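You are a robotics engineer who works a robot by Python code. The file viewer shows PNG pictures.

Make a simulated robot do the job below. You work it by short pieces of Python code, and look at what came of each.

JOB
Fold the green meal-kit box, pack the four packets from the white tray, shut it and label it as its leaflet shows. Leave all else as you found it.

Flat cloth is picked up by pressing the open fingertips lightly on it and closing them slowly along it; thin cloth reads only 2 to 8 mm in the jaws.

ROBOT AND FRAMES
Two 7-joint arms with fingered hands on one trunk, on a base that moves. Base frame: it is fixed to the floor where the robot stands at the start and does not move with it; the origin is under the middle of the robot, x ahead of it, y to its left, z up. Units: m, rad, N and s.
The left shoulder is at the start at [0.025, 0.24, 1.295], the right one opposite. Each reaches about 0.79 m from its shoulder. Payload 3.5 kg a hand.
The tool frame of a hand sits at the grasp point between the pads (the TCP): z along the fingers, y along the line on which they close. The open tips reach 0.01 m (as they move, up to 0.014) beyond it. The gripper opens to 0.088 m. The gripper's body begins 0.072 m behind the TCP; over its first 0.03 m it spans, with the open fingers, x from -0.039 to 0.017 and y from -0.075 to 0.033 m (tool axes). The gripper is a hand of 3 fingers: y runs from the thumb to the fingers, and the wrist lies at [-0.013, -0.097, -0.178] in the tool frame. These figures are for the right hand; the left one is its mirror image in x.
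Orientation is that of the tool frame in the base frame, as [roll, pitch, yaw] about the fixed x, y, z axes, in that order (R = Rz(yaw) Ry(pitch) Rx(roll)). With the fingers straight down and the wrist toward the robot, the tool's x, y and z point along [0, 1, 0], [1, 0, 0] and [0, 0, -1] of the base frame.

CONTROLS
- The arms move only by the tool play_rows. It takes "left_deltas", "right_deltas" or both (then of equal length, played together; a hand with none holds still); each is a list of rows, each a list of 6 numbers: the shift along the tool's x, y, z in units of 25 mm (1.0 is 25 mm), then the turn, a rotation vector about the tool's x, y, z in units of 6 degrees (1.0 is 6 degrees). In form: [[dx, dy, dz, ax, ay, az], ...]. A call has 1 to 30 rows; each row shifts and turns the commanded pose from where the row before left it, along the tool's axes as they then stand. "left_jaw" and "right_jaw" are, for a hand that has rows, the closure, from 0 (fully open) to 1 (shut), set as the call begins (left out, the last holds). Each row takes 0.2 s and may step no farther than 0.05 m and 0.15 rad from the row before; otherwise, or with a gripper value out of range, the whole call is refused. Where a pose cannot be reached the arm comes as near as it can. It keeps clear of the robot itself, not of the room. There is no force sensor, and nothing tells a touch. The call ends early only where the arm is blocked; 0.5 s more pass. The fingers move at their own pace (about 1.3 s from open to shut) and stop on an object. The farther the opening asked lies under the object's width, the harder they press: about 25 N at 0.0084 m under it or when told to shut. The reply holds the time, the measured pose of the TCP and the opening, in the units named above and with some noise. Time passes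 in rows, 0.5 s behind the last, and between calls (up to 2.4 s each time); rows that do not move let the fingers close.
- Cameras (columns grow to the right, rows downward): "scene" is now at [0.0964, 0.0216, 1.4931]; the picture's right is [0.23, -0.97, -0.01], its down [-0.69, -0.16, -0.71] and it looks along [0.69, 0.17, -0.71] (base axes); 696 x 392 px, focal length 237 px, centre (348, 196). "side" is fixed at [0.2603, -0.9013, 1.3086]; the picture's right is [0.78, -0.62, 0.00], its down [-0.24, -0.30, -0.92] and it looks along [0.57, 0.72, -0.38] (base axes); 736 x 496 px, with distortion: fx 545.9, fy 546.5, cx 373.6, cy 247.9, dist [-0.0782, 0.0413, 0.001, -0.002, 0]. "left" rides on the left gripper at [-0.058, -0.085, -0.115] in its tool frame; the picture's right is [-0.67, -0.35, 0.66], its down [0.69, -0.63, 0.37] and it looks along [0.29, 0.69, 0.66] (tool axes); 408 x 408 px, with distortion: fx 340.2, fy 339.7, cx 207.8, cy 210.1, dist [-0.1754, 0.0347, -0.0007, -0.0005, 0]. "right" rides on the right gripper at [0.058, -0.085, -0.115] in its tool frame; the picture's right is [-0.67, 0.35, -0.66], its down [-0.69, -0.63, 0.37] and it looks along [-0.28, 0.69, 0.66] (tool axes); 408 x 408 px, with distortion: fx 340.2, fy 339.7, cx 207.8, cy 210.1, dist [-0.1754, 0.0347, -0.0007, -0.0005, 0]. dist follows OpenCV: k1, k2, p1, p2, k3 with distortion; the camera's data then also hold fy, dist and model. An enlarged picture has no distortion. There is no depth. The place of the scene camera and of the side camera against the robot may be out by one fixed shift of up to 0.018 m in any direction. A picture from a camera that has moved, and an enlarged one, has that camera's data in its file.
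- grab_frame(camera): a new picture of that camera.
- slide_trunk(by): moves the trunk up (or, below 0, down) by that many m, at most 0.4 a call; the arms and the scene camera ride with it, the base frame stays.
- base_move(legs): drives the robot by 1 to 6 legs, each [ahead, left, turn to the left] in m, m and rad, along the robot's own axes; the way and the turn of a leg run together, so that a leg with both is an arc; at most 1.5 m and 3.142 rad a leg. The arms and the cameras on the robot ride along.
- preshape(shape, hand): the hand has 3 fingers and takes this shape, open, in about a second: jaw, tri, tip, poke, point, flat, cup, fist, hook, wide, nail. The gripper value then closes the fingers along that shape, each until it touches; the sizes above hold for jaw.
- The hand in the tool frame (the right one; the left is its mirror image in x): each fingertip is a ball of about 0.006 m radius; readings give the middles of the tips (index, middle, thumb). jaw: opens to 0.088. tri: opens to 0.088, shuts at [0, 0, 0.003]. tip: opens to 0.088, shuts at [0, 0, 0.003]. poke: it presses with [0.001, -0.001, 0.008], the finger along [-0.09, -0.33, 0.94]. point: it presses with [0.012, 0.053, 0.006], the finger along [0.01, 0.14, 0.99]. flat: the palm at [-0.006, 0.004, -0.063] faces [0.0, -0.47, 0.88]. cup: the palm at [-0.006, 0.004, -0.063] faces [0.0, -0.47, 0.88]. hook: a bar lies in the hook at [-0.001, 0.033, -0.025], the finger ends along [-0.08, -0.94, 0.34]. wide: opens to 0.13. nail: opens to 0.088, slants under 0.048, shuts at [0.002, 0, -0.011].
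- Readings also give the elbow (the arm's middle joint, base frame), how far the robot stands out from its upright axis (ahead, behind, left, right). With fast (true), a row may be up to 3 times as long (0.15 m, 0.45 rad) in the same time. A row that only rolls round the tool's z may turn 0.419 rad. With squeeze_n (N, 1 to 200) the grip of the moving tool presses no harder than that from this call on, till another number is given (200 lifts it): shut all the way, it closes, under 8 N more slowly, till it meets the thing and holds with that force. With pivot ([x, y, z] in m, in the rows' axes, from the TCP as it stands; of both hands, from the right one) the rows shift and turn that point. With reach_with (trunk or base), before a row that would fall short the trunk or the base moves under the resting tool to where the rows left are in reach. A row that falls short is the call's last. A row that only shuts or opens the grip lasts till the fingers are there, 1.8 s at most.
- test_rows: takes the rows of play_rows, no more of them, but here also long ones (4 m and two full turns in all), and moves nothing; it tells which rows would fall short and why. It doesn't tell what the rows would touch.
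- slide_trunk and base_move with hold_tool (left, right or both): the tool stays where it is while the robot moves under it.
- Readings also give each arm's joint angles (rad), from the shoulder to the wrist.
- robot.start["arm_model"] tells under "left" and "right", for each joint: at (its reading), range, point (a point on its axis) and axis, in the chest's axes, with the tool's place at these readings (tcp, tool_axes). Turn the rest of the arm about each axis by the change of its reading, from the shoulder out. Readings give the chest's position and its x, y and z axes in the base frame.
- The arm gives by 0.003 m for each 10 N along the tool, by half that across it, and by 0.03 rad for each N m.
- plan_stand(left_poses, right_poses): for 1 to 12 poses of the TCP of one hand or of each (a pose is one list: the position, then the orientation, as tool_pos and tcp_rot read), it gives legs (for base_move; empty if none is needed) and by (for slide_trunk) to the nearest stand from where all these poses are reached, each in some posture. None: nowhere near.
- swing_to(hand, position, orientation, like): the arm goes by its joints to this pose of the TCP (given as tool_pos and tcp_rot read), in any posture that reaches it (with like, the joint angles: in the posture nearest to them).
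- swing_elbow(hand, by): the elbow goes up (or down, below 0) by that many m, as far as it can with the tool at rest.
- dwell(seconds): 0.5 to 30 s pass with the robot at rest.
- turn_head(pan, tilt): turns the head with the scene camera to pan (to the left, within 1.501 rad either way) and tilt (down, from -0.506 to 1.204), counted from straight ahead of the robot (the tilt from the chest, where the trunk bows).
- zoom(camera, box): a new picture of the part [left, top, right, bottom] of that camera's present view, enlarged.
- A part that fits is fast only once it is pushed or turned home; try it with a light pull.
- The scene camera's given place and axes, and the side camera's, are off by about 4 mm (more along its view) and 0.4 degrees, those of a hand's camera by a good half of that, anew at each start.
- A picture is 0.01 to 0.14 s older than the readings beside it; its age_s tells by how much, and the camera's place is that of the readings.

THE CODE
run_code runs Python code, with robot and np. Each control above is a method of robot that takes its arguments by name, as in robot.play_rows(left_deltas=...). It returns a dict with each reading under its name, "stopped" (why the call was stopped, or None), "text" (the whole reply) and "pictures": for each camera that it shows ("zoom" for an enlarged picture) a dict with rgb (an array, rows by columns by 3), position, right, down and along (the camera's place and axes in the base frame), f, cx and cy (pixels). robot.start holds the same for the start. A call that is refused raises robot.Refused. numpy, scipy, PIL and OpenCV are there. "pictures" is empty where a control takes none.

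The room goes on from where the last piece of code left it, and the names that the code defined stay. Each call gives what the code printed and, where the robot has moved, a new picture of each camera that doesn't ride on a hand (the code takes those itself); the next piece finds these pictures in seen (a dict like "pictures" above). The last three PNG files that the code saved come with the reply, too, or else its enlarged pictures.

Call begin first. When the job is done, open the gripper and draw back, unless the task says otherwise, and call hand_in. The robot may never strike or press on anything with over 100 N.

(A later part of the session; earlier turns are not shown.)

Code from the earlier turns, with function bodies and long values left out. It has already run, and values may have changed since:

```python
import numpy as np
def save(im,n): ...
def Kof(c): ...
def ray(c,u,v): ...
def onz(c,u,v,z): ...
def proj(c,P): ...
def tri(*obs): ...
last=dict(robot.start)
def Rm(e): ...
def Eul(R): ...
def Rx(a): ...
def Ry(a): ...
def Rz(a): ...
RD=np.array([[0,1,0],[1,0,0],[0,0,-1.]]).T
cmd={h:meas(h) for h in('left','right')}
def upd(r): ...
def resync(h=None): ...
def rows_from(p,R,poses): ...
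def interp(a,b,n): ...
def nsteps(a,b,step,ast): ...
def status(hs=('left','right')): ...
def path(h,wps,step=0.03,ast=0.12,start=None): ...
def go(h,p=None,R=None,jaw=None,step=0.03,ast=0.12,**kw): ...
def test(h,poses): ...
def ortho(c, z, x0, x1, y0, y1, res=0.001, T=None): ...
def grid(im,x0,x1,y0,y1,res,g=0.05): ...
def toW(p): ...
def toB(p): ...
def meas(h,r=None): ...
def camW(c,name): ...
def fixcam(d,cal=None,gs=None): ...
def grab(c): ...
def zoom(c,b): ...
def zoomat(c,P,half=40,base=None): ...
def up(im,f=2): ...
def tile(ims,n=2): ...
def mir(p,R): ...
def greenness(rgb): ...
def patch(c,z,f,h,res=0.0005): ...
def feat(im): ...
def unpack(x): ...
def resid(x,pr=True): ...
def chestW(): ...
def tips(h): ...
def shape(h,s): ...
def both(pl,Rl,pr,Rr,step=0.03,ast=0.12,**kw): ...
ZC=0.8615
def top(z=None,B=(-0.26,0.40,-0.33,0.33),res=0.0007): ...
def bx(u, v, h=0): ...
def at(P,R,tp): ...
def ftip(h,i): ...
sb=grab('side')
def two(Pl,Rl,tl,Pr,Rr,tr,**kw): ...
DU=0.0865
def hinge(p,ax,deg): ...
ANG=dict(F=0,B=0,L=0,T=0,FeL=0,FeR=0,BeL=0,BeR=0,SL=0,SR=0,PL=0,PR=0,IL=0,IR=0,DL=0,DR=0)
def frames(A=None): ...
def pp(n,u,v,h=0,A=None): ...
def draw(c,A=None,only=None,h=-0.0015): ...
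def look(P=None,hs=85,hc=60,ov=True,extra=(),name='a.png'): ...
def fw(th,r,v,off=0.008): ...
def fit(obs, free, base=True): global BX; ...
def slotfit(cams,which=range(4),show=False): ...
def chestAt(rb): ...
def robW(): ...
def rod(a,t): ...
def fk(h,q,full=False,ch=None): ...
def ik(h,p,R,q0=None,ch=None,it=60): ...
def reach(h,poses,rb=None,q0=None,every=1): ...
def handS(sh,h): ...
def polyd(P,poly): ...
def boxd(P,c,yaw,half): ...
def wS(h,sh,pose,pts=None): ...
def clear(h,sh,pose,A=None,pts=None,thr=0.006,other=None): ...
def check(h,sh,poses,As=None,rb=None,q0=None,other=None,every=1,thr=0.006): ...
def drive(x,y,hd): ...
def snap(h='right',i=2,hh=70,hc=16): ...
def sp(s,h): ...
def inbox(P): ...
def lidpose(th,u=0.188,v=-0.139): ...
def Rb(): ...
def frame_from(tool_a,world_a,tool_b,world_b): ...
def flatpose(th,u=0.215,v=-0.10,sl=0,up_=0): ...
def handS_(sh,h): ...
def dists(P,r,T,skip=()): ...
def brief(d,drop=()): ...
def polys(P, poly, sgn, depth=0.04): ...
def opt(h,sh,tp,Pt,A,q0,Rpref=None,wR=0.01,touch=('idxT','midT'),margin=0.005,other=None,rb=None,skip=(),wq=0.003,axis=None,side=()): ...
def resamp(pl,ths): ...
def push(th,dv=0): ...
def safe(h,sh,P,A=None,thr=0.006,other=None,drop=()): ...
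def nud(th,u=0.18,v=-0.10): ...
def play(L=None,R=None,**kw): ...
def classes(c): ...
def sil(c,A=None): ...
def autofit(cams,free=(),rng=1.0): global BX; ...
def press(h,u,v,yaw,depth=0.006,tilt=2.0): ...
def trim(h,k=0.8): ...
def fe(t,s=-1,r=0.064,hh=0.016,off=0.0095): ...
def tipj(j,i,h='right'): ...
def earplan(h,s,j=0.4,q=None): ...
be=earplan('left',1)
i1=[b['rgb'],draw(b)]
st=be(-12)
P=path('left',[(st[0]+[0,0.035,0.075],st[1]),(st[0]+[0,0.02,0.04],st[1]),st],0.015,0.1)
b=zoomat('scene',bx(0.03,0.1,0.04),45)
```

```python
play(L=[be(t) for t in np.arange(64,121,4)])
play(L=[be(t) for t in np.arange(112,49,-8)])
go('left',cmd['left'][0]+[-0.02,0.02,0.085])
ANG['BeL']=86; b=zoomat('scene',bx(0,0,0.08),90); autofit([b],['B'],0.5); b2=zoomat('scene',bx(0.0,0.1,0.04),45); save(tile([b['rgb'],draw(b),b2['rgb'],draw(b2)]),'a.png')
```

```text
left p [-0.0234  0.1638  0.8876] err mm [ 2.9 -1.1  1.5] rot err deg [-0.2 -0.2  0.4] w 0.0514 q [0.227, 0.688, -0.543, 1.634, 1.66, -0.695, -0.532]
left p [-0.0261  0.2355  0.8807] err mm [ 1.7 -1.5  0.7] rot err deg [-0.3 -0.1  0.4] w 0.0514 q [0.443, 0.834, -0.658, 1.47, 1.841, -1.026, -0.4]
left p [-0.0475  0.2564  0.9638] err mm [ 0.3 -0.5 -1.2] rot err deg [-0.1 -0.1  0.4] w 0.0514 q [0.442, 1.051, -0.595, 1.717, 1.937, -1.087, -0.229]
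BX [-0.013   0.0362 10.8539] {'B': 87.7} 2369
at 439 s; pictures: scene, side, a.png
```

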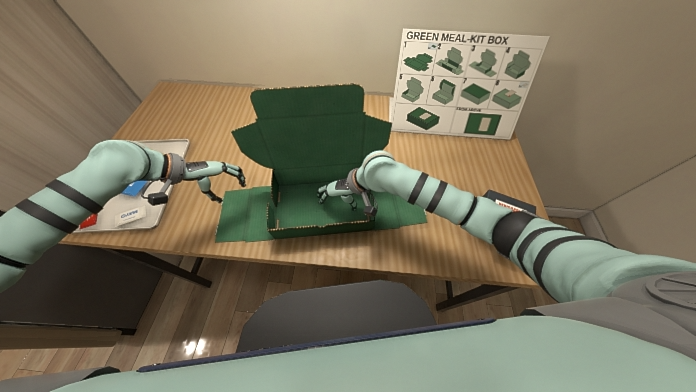

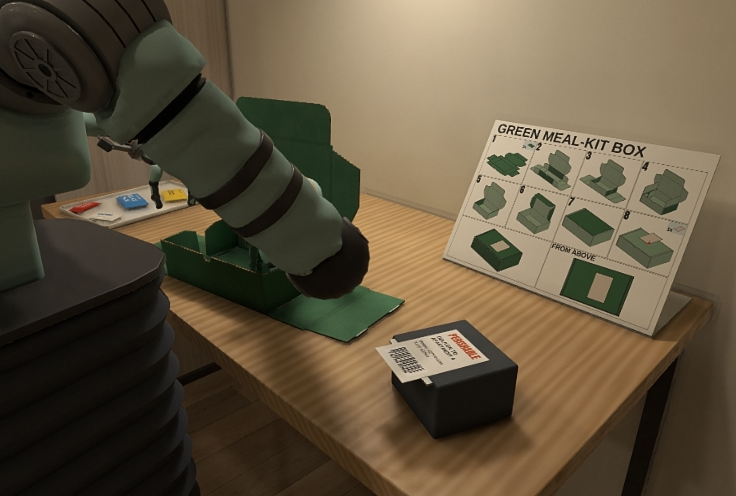

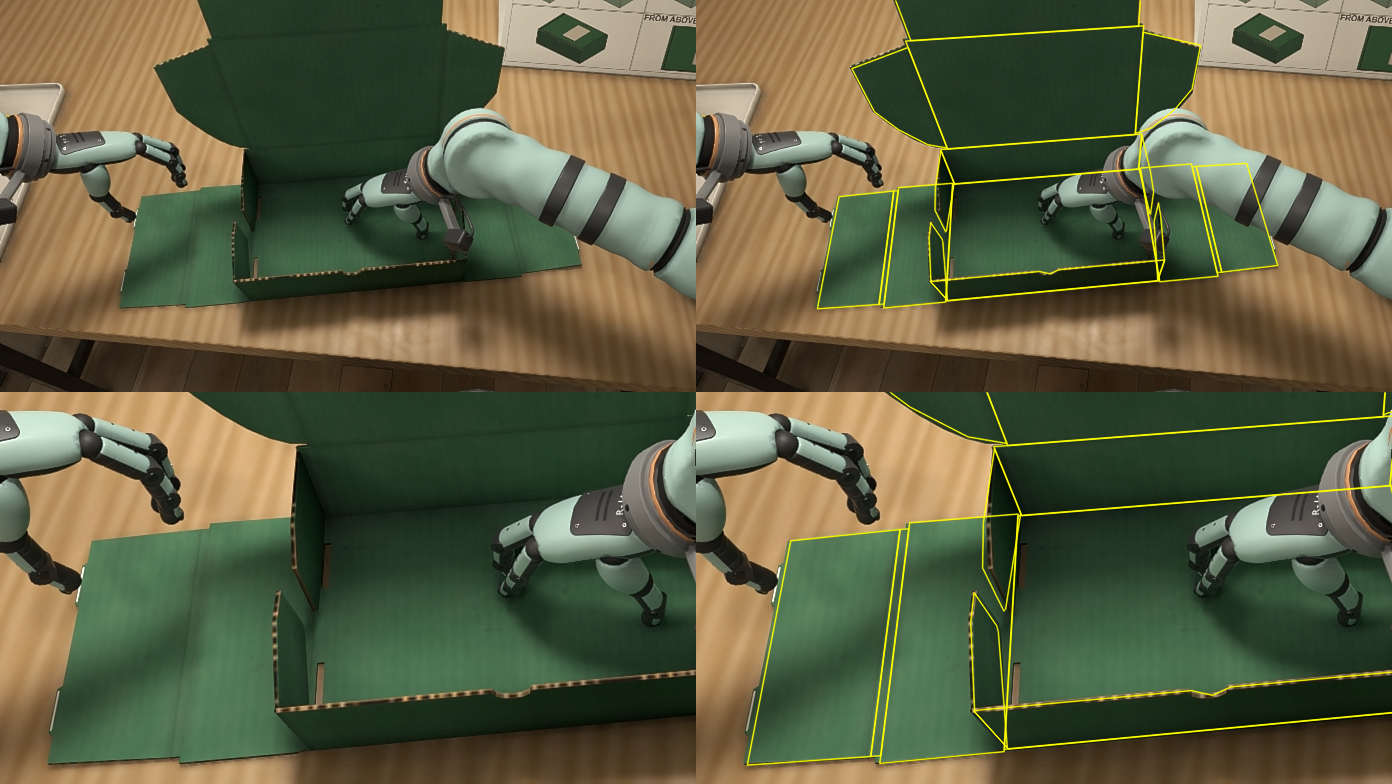

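```python
ANG.update(BeL=88,F=85)
def run(h,sh,P,A=None,thr=0.002,other=True,drop=(),**kw):
    oh='left' if h=='right' else 'right'
    if not safe(h,sh,P,A,thr,(oh,SHP[oh],cmd[oh]) if other else None,drop): raise RuntimeError('path not clear')
    return play(L=P,**kw) if h=='left' else play(R=P,**kw)
SHP={'left':'nail3','right':'jaw0'}
THn=np.array([0,-0.0372,-0.004])
go('left',cmd['left'][0]+[-0.03,0.05,0.0]); shape('left','nail'); go('left',jaw=0.3,quiet=True); go('left',quiet=True); print(last['left_fingertips'])
Rw=Rb()@Rz(-68)@Ry(-33)@RD
run('left','nail3',path('left',[at(bx(-0.045,0.33,0.05),Rw,THn),at(bx(-0.04,0.318,0.012),Rw,THn)],0.02))
go('right',cmd['right'][0]+[0,0,0.10],step=0.02)
Gv=0.03; G=bx(-0.0925,Gv,0.052); Rg=Rb()@RD
run('right',0.45,path('right',[(G+[0,0,0.06],Rg)],0.02),rj=0.45); go('right',G,step=0.015)
go('right',jaw=0.8,squeeze_n=12,quiet=True); go('right',jaw=1.0); SHP['right']=1.0
piv=bx(DU,0,-0.003)
def pitched(a): 
    Q=Rb()@Ry(a)@Rb().T; return (piv+Q@(G-piv),Q@Rg)
play(R=[pitched(a) for a in np.arange(1,10.1,1)])
b=zoomat('scene',bx(0,0.05,0.05),85); save(tile([b['rgb'],up(grab('left')['rgb'],1.3)]),'a.png')
```

```text
left p [-0.0781  0.3043  0.9631] err mm [-0.2 -2.7 -1.9] rot err deg [-0.3 -0.2  0.2] w 0.0514 q [0.326, 1.143, -0.503, 1.695, 2.089, -1.117, -0.391]
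[[-0.0005, 0.0368, -0.0032], [0.0078, -0.003, -0.0397], [-0.0007, -0.037, -0.0036]]
left p [-0.0943  0.3108  0.8895] err mm [-0.3 -2.2 -0.9] rot err deg [-0.3  0.1  0.3] w 0.0615 q [0.094, 0.784, -0.201, 1.311, 2.501, -1.374, -1.314]
right p [-0.0098 -0.0045  0.9652] err mm [ 0.8 -1.4  0.2] rot err deg [-0.1 -0.  -0.2] w 0.0807 q [0.672, 0.571, -0.829, 1.841, 1.332, -1.297, 0.222]
right p [-0.1104  0.0485  0.9709] err mm [-1.   0.2 -2.6] rot err deg [-0.3 -0.1  0.1] w 0.0486 q [0.349, -0.047, -0.96, 1.974, 0.527, -2.351, 1.822]
right p [-0.1076  0.0489  0.912 ] err mm [ 1.9  0.7 -1.5] rot err deg [-0.3 -0.1  0.1] w 0.0486 q [0.382, 0.059, -1.068, 1.85, 0.456, -2.112, 1.868]
right p [-0.1076  0.049   0.9117] err mm [ 1.9  0.8 -1.8] rot err deg [-0.3 -0.1  0.1] w 0.0 q [0.382, 0.059, -1.068, 1.848, 0.454, -2.11, 1.868]
right p [-0.0951  0.0506  0.9433] err mm [ 2.3  0.  -0.4] rot err deg [ 0.  -0.2 -0.1] w 0.0 q [0.417, -0.03, -0.88, 1.843, 0.733, -2.325, 1.841]
at 459 s; pictures: scene, side, a.png
```

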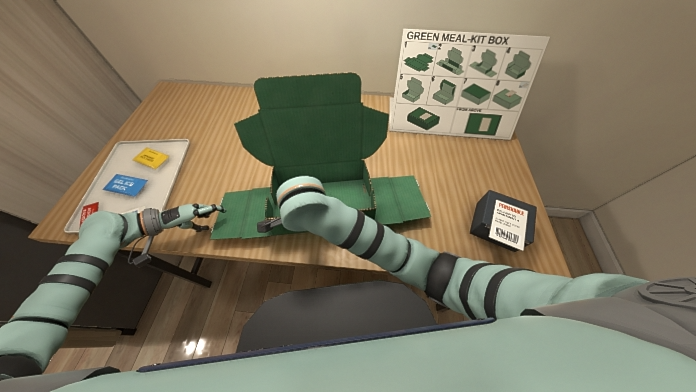

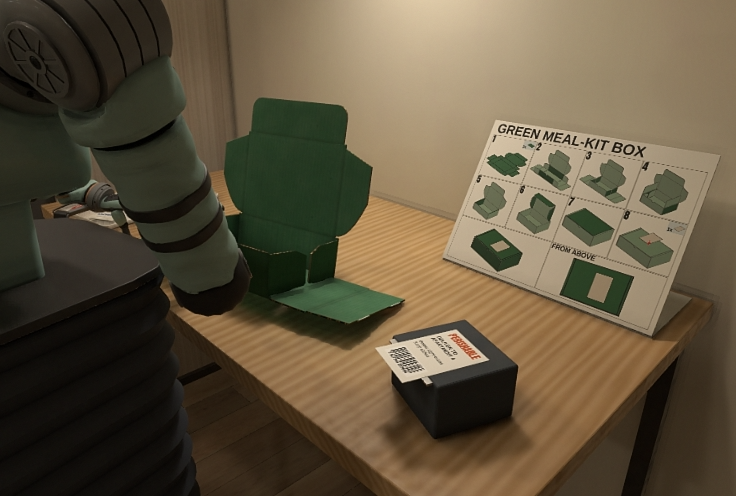

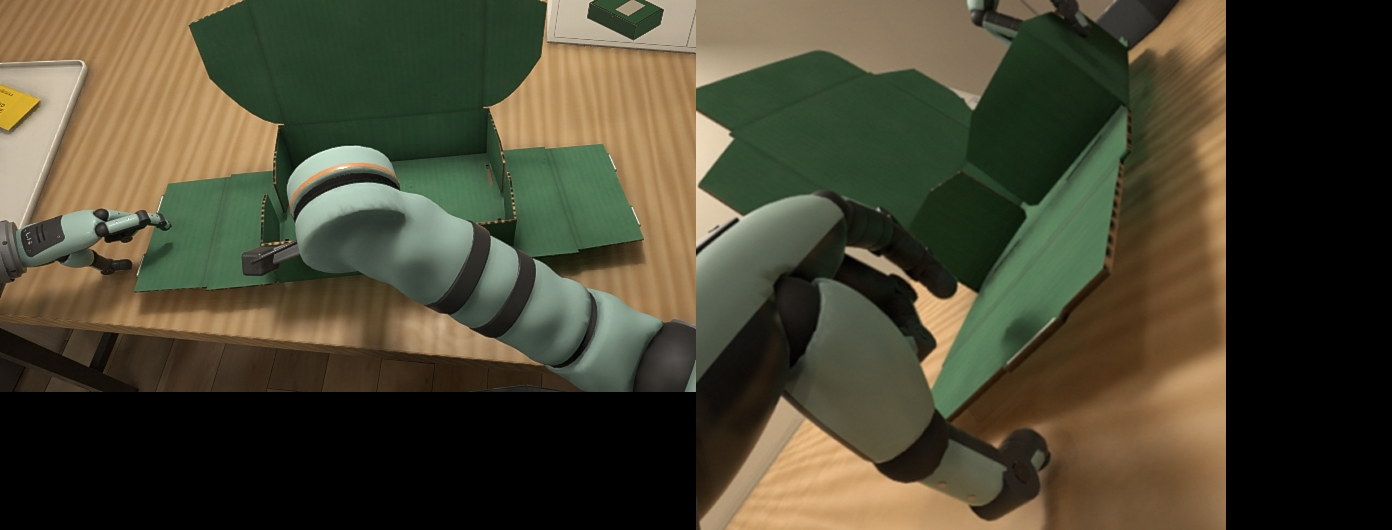

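```python
gl=grab('left'); C,e=tri((b,135,291),(gl,(1108-696)/1.3,268/1.3)); print(inbox(C),e, inbox(onz(b,168,183,ZC)))
C=inbox(C)
go('left',*at(bx(-0.022,C[1]+0.022,0.008),Rw,THn),step=0.008)
go('left',*at(bx(-0.018,C[1]-0.008,0.0075),Rw,THn),step=0.005); print(inbox(tips('left')[2]))
i1=snap('left',2,130,22)
play(R=[pitched(a) for a in np.arange(9,-0.1,-1)])
go('right',jaw=0.45,quiet=True); go('right',cmd['right'][0]+[0,0,0.06]); SHP['right']='jaw0'
save(tile(i1+snap('left',2,130,22)),'a.png')
```

```text
[-0.0837  0.2851  0.0289] 0.0009141412331158598 [0.076  0.2879 0.    ]
left p [-0.0754  0.3043  0.886 ] err mm [-1.1 -1.4 -0.4] rot err deg [-0.3 -0.1  0.3] w 0.0615 q [0.147, 0.75, -0.22, 1.267, 2.475, -1.365, -1.316]
left p [-0.065   0.276   0.8863] err mm [-0.3 -0.9  0.4] rot err deg [-0.3 -0.2  0.2] w 0.0615 q [0.15, 0.717, -0.244, 1.326, 2.402, -1.29, -1.292]
[-0.0181  0.2767  0.0065]
[-0.0829  0.3046  0.868 ] [ 0.0006 -0.0382 -0.0032]
right p [-0.1089  0.049   0.9105] err mm [ 0.6  0.7 -3. ] rot err deg [-0.   0.  -0.6] w 0.0 q [0.421, 0.079, -1.1, 1.854, 0.506, -2.136, 1.939]
right p [-0.1066  0.0474  0.971 ] err mm [ 2.8 -0.8 -2.5] rot err deg [ 0.   0.2 -0.4] w 0.0478 q [0.384, -0.021, -0.974, 1.974, 0.588, -2.375, 1.892]
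[-0.0831  0.3027  0.8688] [-0.0004 -0.0366 -0.0034]
at 467 s; pictures: scene, side, a.png
```

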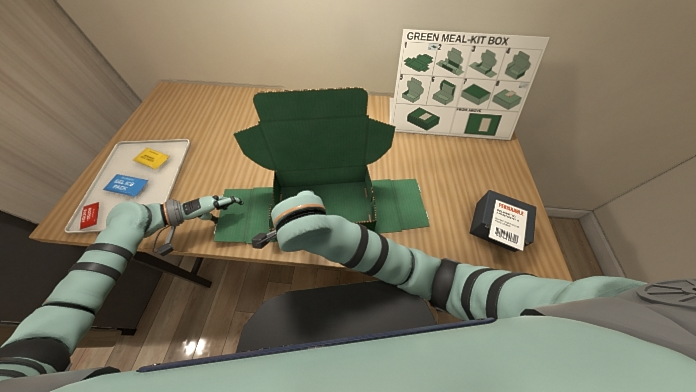

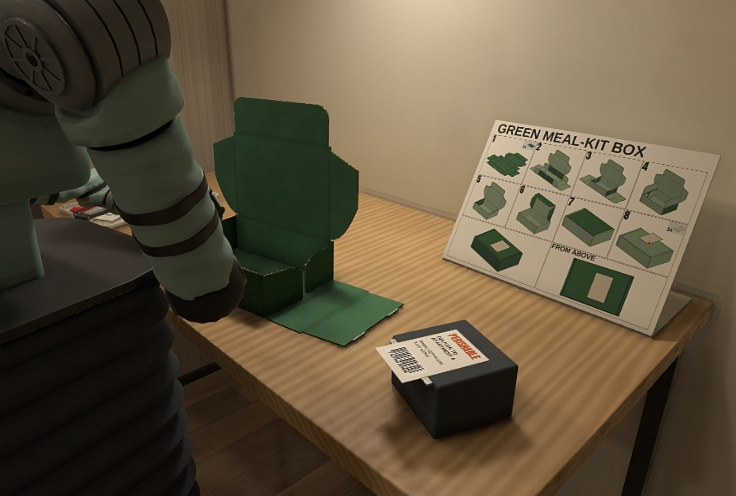

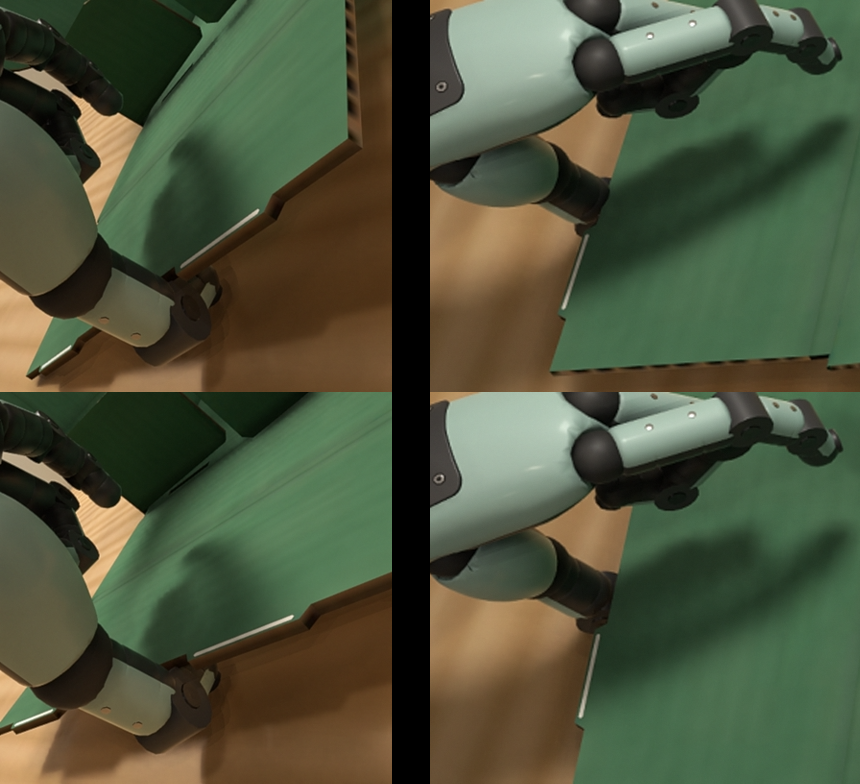

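```python
b=zoomat('scene',bx(0,0,0.08),90); ANG['SL']=5; autofit([b],['B','SL'],0.5)
press('right',-0.008,-0.055,62)
b=zoomat('scene',bx(0,0,0.08),90); autofit([b],['B','SL','F'],0.5); save(tile([b['rgb'],draw(b)]),'a.png'); print(inbox(tips('left')[2]))
def wingA(t,s):
    n='L' if s>0 else 'R'; return {'S'+n:min(t,90),'P'+n:max(0,t-90)/2,'I'+n:max(0,t-90)/2}
def wing(t,s=1,u=-0.018,off=0.0095):
    n='L' if s>0 else 'R'; vv=np.interp(t,[5,40,90],[0.279,0.274,0.272])
    R=Rb()@Rz(-s*np.interp(t,[5,90,180,220],[68,80,70,55]))@Ry(-np.interp(t,[5,60,150,200],[33,36,25,18]))@RD
    return at(pp('I'+n,u,s*vv,-off,wingA(t,s)),R,THn)
ts=np.arange(10,231,15.)
safe('left','nail3',[wing(t) for t in ts],[wingA(t,1) for t in ts],drop=('thbT-IL',),other=('right','jaw0',cmd['right']),thr=0.004)
```

```text
BX [-0.0197  0.0319 10.0838] {'B': 87.9, 'SL': 5.7} 2625
right p [-0.0159 -0.0231  0.8694] err mm [2.  0.5 4.4] rot err deg [-0.1 -0.3 -0.1] w 0.0809 q [0.62, 0.618, -1.063, 1.717, 1.023, -0.92, 0.295]
[[ 0.0046  0.0475  0.0032]
 [-0.0102  0.0492  0.0024]
 [-0.0011 -0.0521  0.0011]] [0.8678 0.8688 0.8665]
BX [-0.0184  0.0302 10.0076] {'B': 88.3, 'SL': 5.4, 'F': 85.7} 2389
[-0.0174  0.2808  0.0074]
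  0 [ 0.2  0.7 -0.2  1.3  2.4 -1.3 -1.3]  thb2-IL:4
  12 [ 0.4  0.6 -0.6  1.8  1.4 -1.  -0.3]  thb2-IL:1
  13 [ 0.3  0.5 -0.6  1.8  1.2 -1.  -0.2]  thb2-IL:-3
  14 [ 0.3  0.5 -0.6  1.8  1.1 -0.9 -0.1]  thb2-IL:-6
at 473 s; pictures: scene, side, a.png
```

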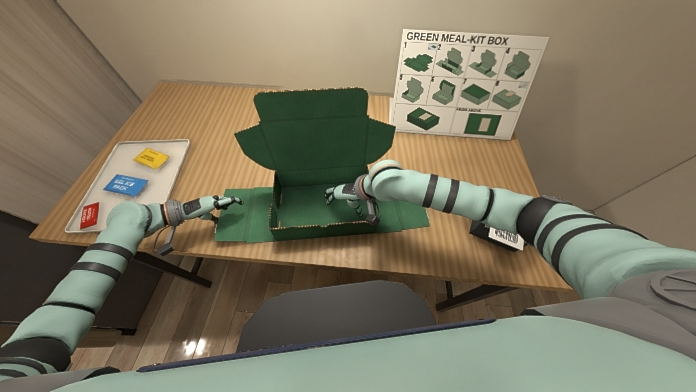

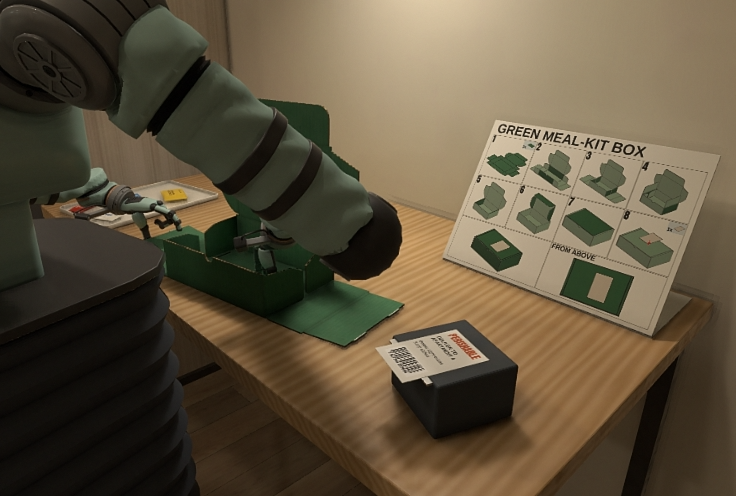

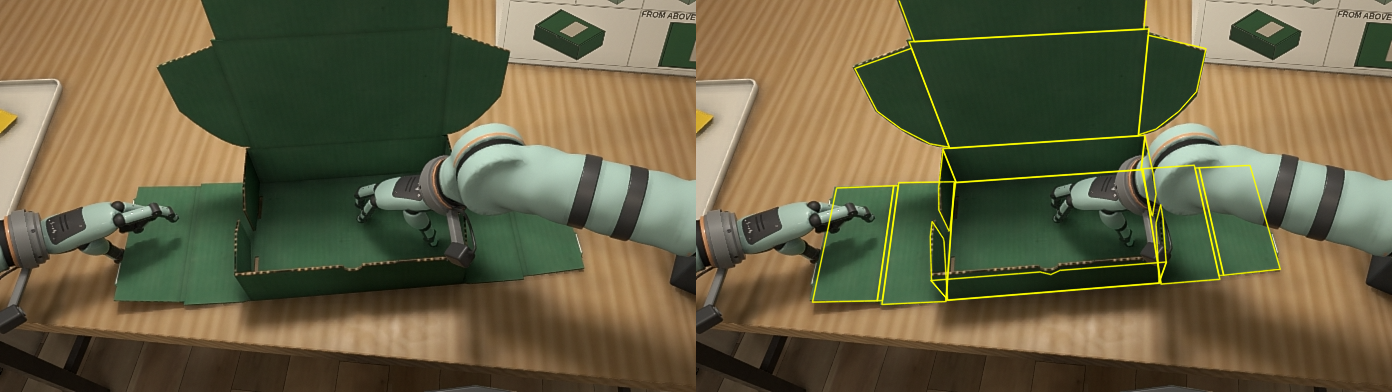

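```python
play(L=[wing(t) for t in np.arange(8,89,3.)])
ANG.update(wingA(88,1))
def look2(P,hc=45,hs=55,h='left',name='a.png',ov=True):
    b=zoomat('scene',P,hc); a=zoomat('side',P,hs,sb); g=grab(h)
    ims=[b['rgb'],draw(b) if ov else a['rgb'],up(g['rgb'],1.22)]+([a['rgb']] if ov else []); save(tile(ims),name); return a,b,g
a,b,g=look2(bx(0,0.11,0.07),50)
```

```text
left p [-0.05    0.1436  1.0153] err mm [ 0.5 -0.1 -0.3] rot err deg [-0.3 -0.2  0.4] w 0.0615 q [0.328, 0.805, -0.426, 1.799, 2.215, -1.127, -0.845]
at 480 s; pictures: scene, side, a.png
```

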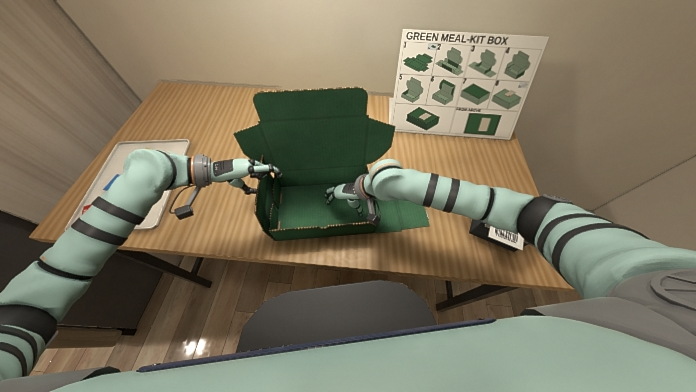

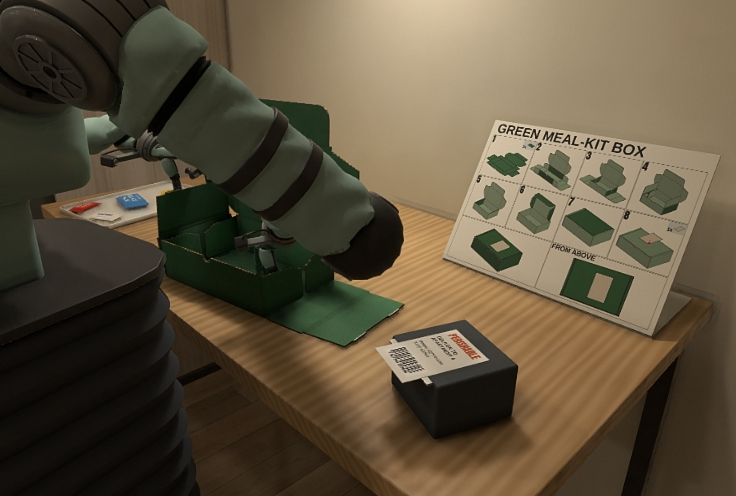

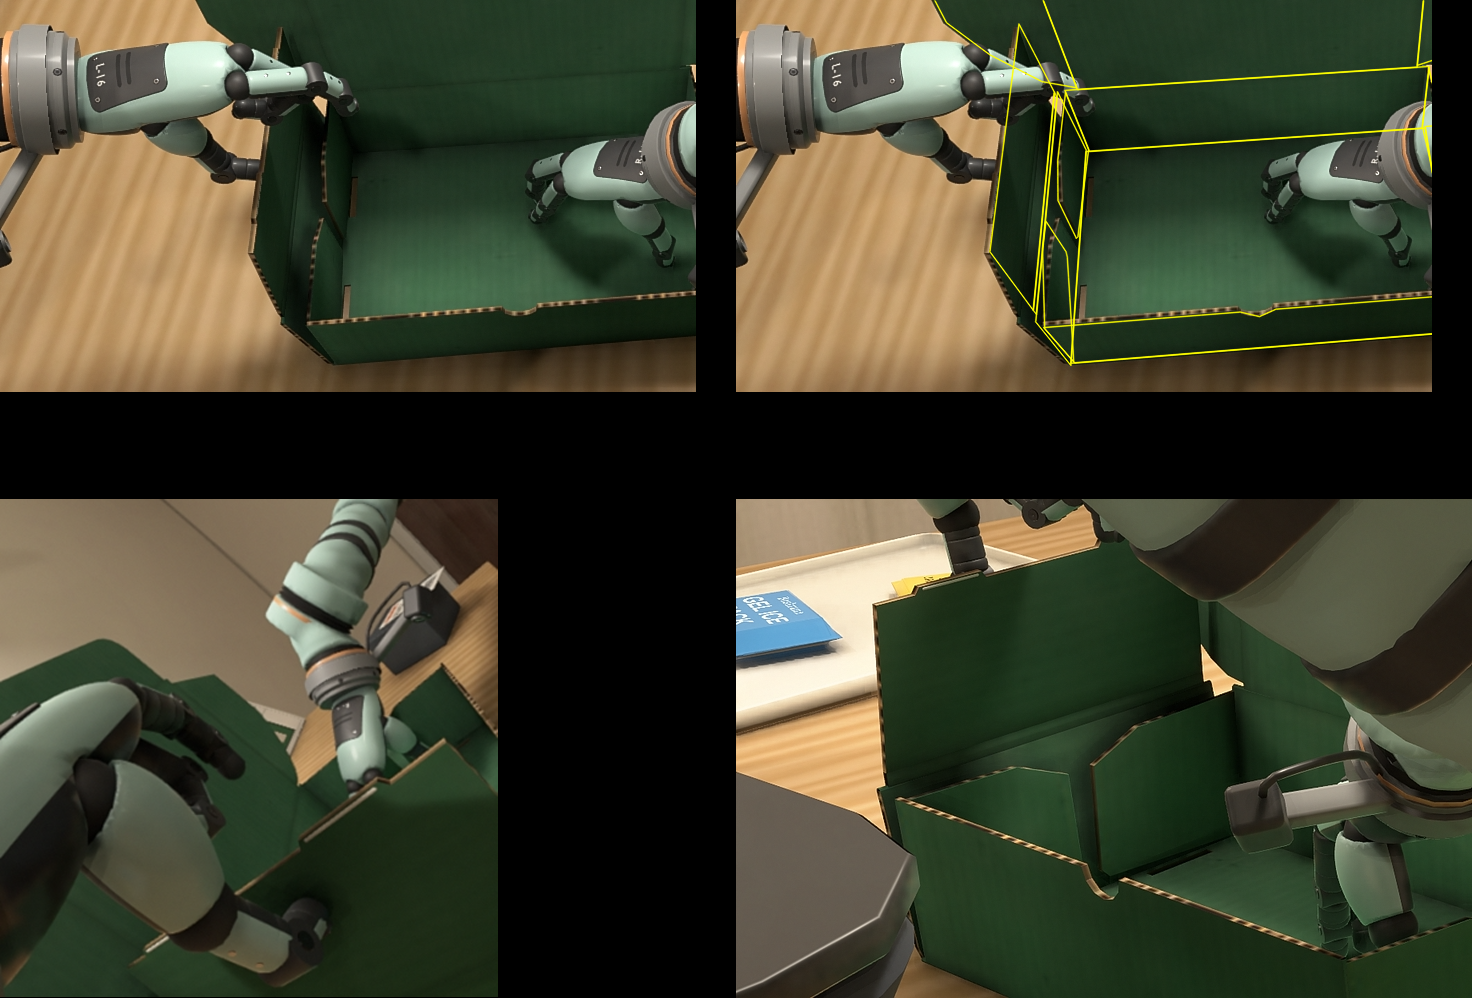

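```python
play(L=[wing(t) for t in np.arange(91,151,4.)])
ANG.update(wingA(150,1)); a,b,g=look2(bx(0,0.11,0.07),50)
```

```text
left p [-0.0345  0.0773  0.9918] err mm [ 0.7 -1.3  0.9] rot err deg [ 0.1 -0.2  0.3] w 0.0615 q [0.429, 0.721, -0.625, 1.88, 1.724, -0.935, -0.49]
at 486 s; pictures: scene, side, a.png
```

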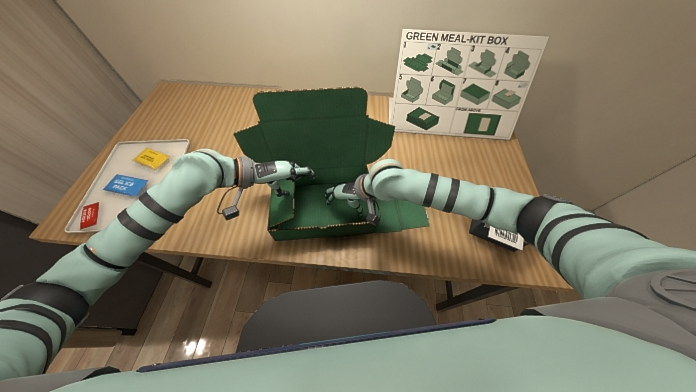

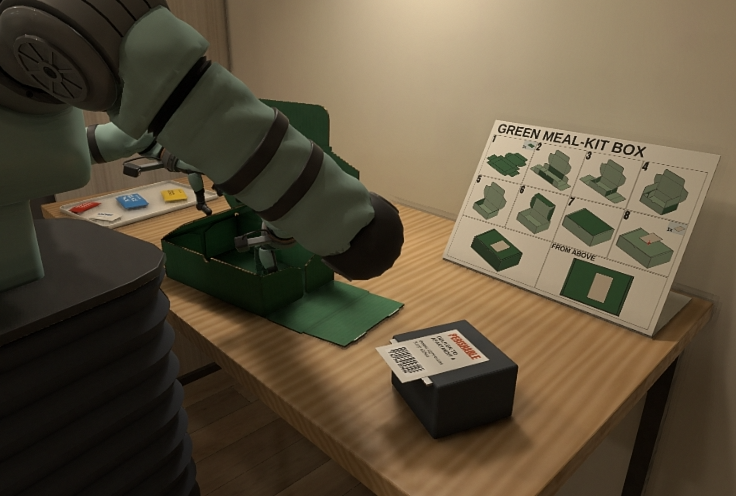

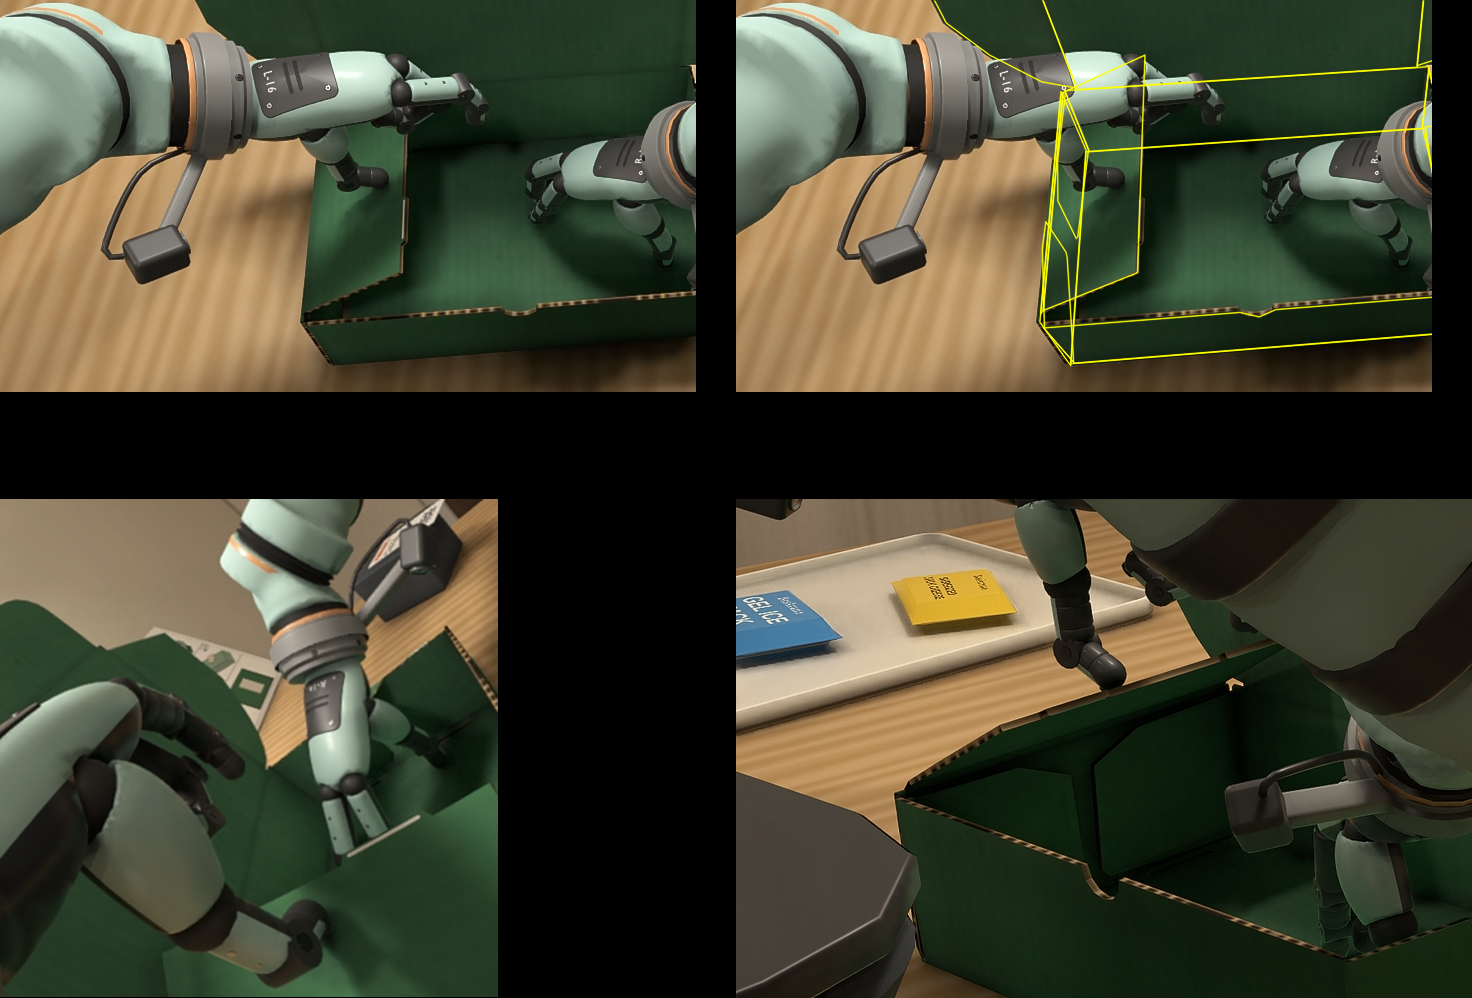

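```python
ANG['F']=89
play(L=[wing(t) for t in np.arange(154,183,4.)])
ANG.update(wingA(182,1)); a,b,g=look2(bx(0,0.11,0.07),50,name='a.png')
play(L=[wing(t) for t in np.arange(185,204,3.)])
ANG.update(wingA(205,1)); a,b,g=look2(bx(0,0.11,0.07),50,name='b.png')
```

```text
left p [-0.0269  0.0623  0.9563] err mm [ 2.7 -1.5  2.4] rot err deg [-0.2  0.1  0.4] w 0.0616 q [0.436, 0.651, -0.696, 1.838, 1.487, -0.908, -0.33]
left p [-0.0226  0.0653  0.9329] err mm [ 2.8 -2.2  3.1] rot err deg [0.  0.1 0.5] w 0.0612 q [0.38, 0.6, -0.695, 1.838, 1.239, -0.894, -0.141]
at 494 s; pictures: scene, side, a.png, b.png
```

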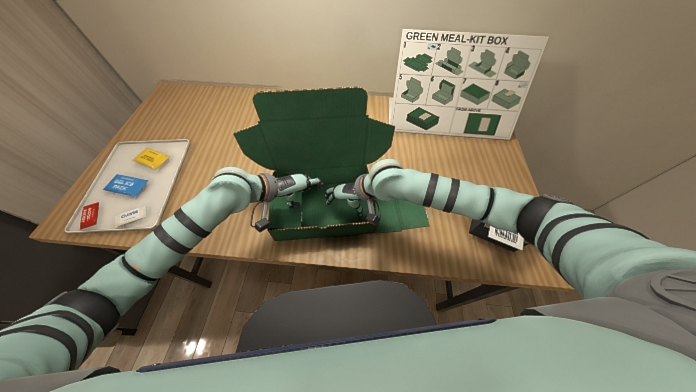

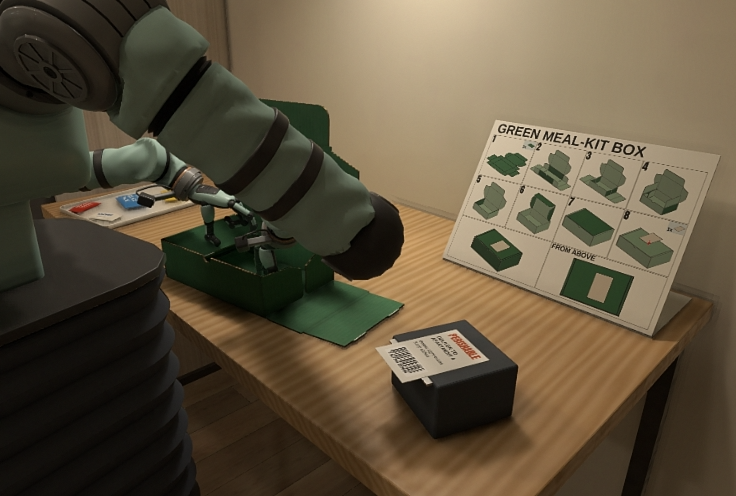

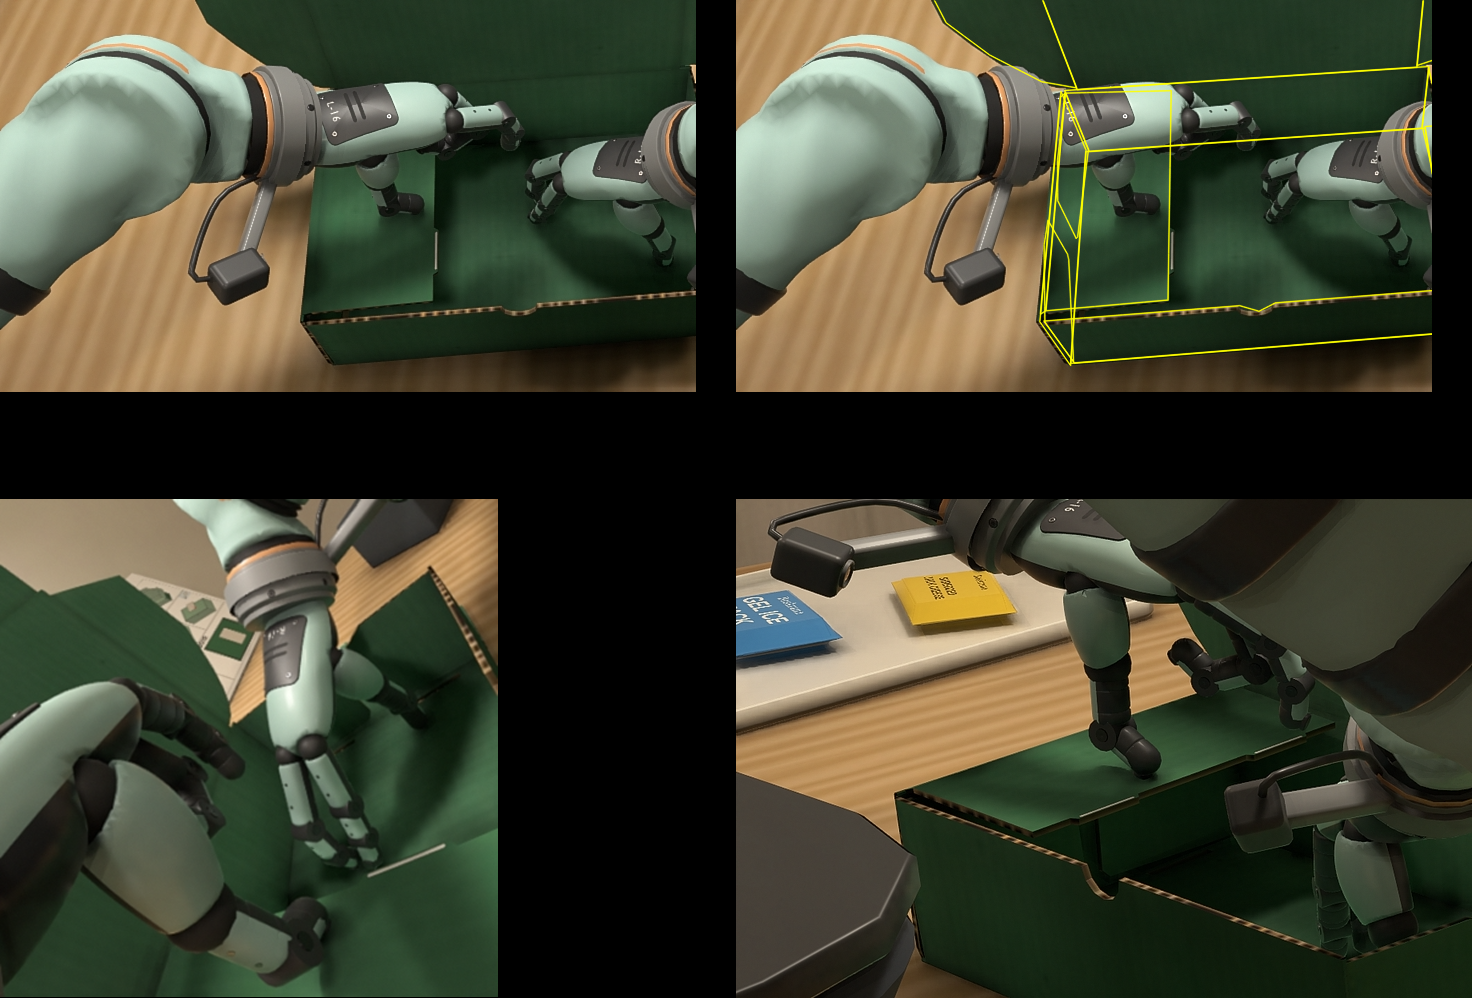

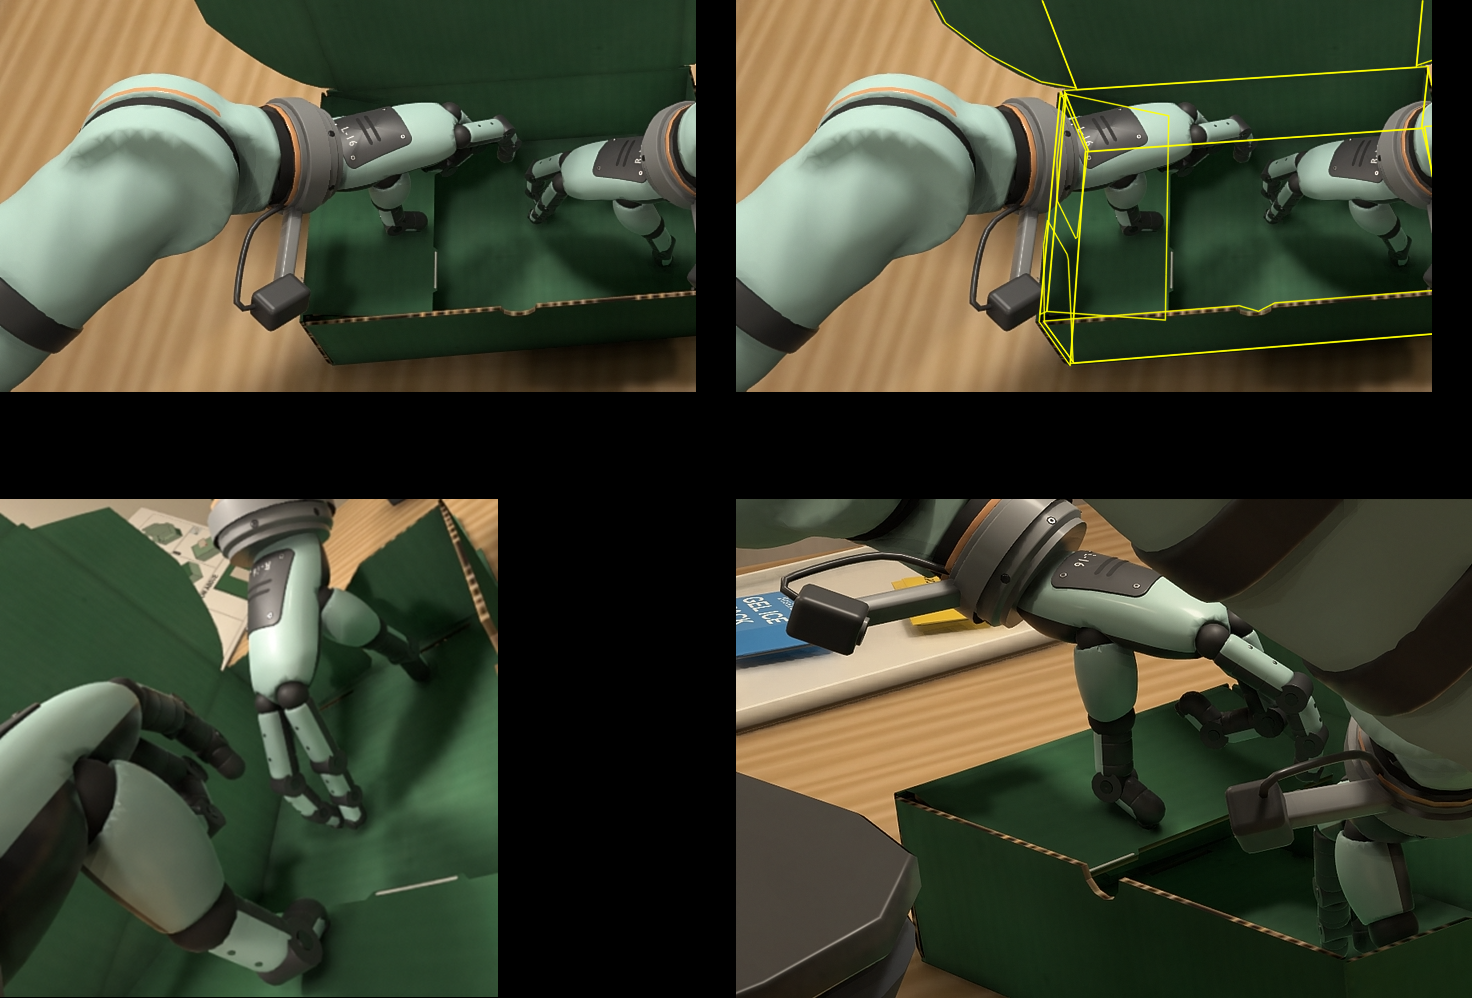

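```python
A=wingA(186,1); ANG.update(A)
lp=at(pp('IL',-0.012,0.272,-0.0095,A),Rb()@Rz(-62)@Ry(-28)@RD,THn)
for u,yw,tl in[(-0.06,70,25),(-0.062,60,30),(-0.062,45,30)]:
    rp=at(pp('IL',u,0.273,-0.0095,A),Rb()@Rz(yw)@Ry(-tl)@RD,[0,0,0.003]); q,e,pts=ik('right',*rp)
    print(u,yw,tl,np.round(q,1),brief(clear('right',1.0,rp,A,pts,0.03,('left','nail3',lp)),('IL',)))
# left pinch poses: thumb outside the outer wall, fingers on the inner panel
def pinchpose(j,tilt,hth,s=1,u=0.015,gap=0.0):
    R=Rb()@Rz(-s*85)@Ry(-tilt)@RD; h='left' if s>0 else 'right'
    return at(bx(u,s*(0.1355+0.0065+gap),hth),R,tipj(j,2,h))
for j,tl,hth in[(0.15,22,0.052),(0.2,15,0.05),(0.3,8,0.045),(0.5,3,0.04),(0.7,0,0.035),(0.88,0,0.03)]:
    ps=pinchpose(j,tl,hth); ft=inbox(ps[0]+ps[1]@tipj(j,0,'left')); dv,dh=0.1285-ft[1],ft[2]-0.075; r=np.hypot(dv,dh); t=180-np.degrees(np.arctan2(dh,dv))+np.degrees(np.arcsin(0.008/r))
    q,e,pts=ik('left',*ps); print(j,tl,hth,'r %.3f t %.0f'%(r,t),np.round(q,1),brief(clear('left',j,ps,wingA(t,1),pts,0.004)))
```

```text
-0.06 70 25 [ 0.6  0.5 -1.1  1.9  0.8 -0.7  0.3] idx2-F:26 idxT-F:18 thb1-F:27 thb2-F:18 thbT-F:17 idx1-other:9 idx2-other:9 idxT-other:16 mid1-other:-8 mid2-other:-8 midT-other:2 thbT-other:24 palm-other:4
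-0.062 60 30 [ 0.4  0.4 -1.   1.9  0.4 -0.7  0.5] idx2-F:26 idxT-F:18 midT-F:29 thb1-F:22 thb2-F:13 thbT-F:13 idx1-other:11 idx2-other:11 idxT-other:16 mid1-other:-3 mid2-other:-4 midT-other:5 thbT-other:27 palm-other:15
-0.062 45 30 [ 0.3  0.3 -1.   2.   0.  -0.9  0.8] idx2-F:28 idxT-F:19 midT-F:29 thb1-F:22 thb2-F:10 thbT-F:10 idx1-other:8 idx2-other:7 idxT-other:13 mid1-other:-2 mid2-other:-2 midT-other:6 thbT-other:27 palm-other:20
0.15 22 0.052 r 0.067 t 180 [ 0.5  0.7 -0.7  1.5  2.2 -1.2 -1. ] thb2-BeL:4 thbT-BeL:1 thb2-SL:2 thbT-SL:1 thb2-PL:4 thbT-PL:4 idxT-IL:-2 midT-IL:-3
0.2 15 0.05 r 0.066 t 191 [ 0.6  0.7 -0.7  1.5  2.  -1.2 -0.8] thb2-BeL:2 thbT-BeL:1 thb2-SL:1 thbT-SL:1 thb2-PL:2 idxT-IL:-2 midT-IL:-3
0.3 8 0.045 r 0.063 t 206 [ 0.6  0.7 -0.7  1.5  1.9 -1.2 -0.7] thb2-BeL:0 thbT-BeL:0 thb2-SL:0 thbT-SL:0 thb2-PL:1 idxT-IL:-2 midT-IL:-2
0.5 3 0.04 r 0.054 t 226 [ 0.6  0.7 -0.8  1.5  1.8 -1.3 -0.6] thb2-BeL:1 thbT-BeL:1 thb2-SL:1 thbT-SL:1 thb2-PL:2 idxT-IL:-1 midT-IL:-2
0.7 0 0.035 r 0.048 t 247 [ 0.6  0.7 -0.8  1.5  1.8 -1.3 -0.6] thb2-BeL:3 thbT-BeL:1 thb2-SL:3 thbT-SL:2 idxT-IL:-1 midT-IL:-2
0.88 0 0.03 r 0.046 t 267 [ 0.6  0.7 -0.8  1.5  1.8 -1.3 -0.6] thbT-BeL:1 thbT-SL:2 idxT-IL:-2 midT-IL:-3
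at 494 s; pictures: none, as the robot has not moved
```

```python
lp=at(pp('IL',0.022,0.272,-0.0095,A),Rb()@Rz(-78)@Ry(-30)@RD,THn)
rp=at(pp('IL',-0.055,0.272,-0.0095,A),Rb()@Rz(52)@Ry(-25)@RD,[0,0,0.003])
print(brief(clear('left','nail3',lp,A,thr=0.015)),'|',brief(clear('right',1.0,rp,A,None,0.03,('left','nail3',lp)),('IL',)))
play(L=[wing(t) for t in (200,196,192,189)]+path('left',[lp],0.006,0.05,start=wing(189)))
go('right',cmd['right'][0]+[0,0,0.045],step=0.015); go('right',cmd['right'][0]+[0,0,0.05],jaw=1.0,squeeze_n=25); go('right',quiet=True); SHP['right']=1.0; print(last['right_fingertips'])
P=path('right',[(rp[0]+[0,-0.01,0.02],rp[1])],0.015,0.1)
run('right',1.0,P,A,thr=0.004); go('right',*rp,step=0.005); print(inbox(tips('right')[0]),inbox(tips('right')[1]),inbox(tips('right')[2]))
a,b,g=look2(bx(0,0.11,0.07),50)
```

```text
thb2-IL:-1 thbT-IL:-1 | idxT-F:25 thb1-F:26 thb2-F:18 thbT-F:18 mid1-other:24 mid2-other:24
left p [0.0072 0.0682 0.957 ] err mm [ 3.1 -1.6  1.6] rot err deg [-0.  -0.1  0.4] w 0.0615 q [0.49, 0.571, -0.623, 1.553, 1.977, -0.986, -0.866]
right p [-0.015  -0.0236  0.9096] err mm [ 2.9  0.1 -0.4] rot err deg [ 0.1  0.1 -0.3] w 0.0818 q [0.667, 0.667, -1.038, 1.829, 1.084, -1.018, 0.387]
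right p [-0.0164 -0.0217  0.9556] err mm [ 1.5  2.  -4.4] rot err deg [ 0.  -0.  -0.3] w 0.0681 q [0.738, 0.71, -1.011, 1.937, 1.162, -1.129, 0.497]
[[0.0053, 0.047, 0.0028], [-0.0088, 0.0271, 0.003], [-0.0001, -0.0281, 0.0031]]
right p [-0.0842  0.0759  0.9597] err mm [ 0.9 -1.1 -3.3] rot err deg [-0.2  0.2 -0.1] w 0.0172 q [0.375, 0.375, -0.979, 2.019, 0.368, -0.977, 0.712]
right p [-0.083   0.0863  0.9433] err mm [ 2.1 -0.7  0.3] rot err deg [-0.2  0.2 -0.1] w 0.0089 q [0.37, 0.346, -0.997, 1.939, 0.318, -0.906, 0.693]
[-0.0367  0.0943  0.0935] [-0.046   0.0625  0.0792] [-0.0548  0.067   0.0799]
at 506 s; pictures: scene, side, a.png
```

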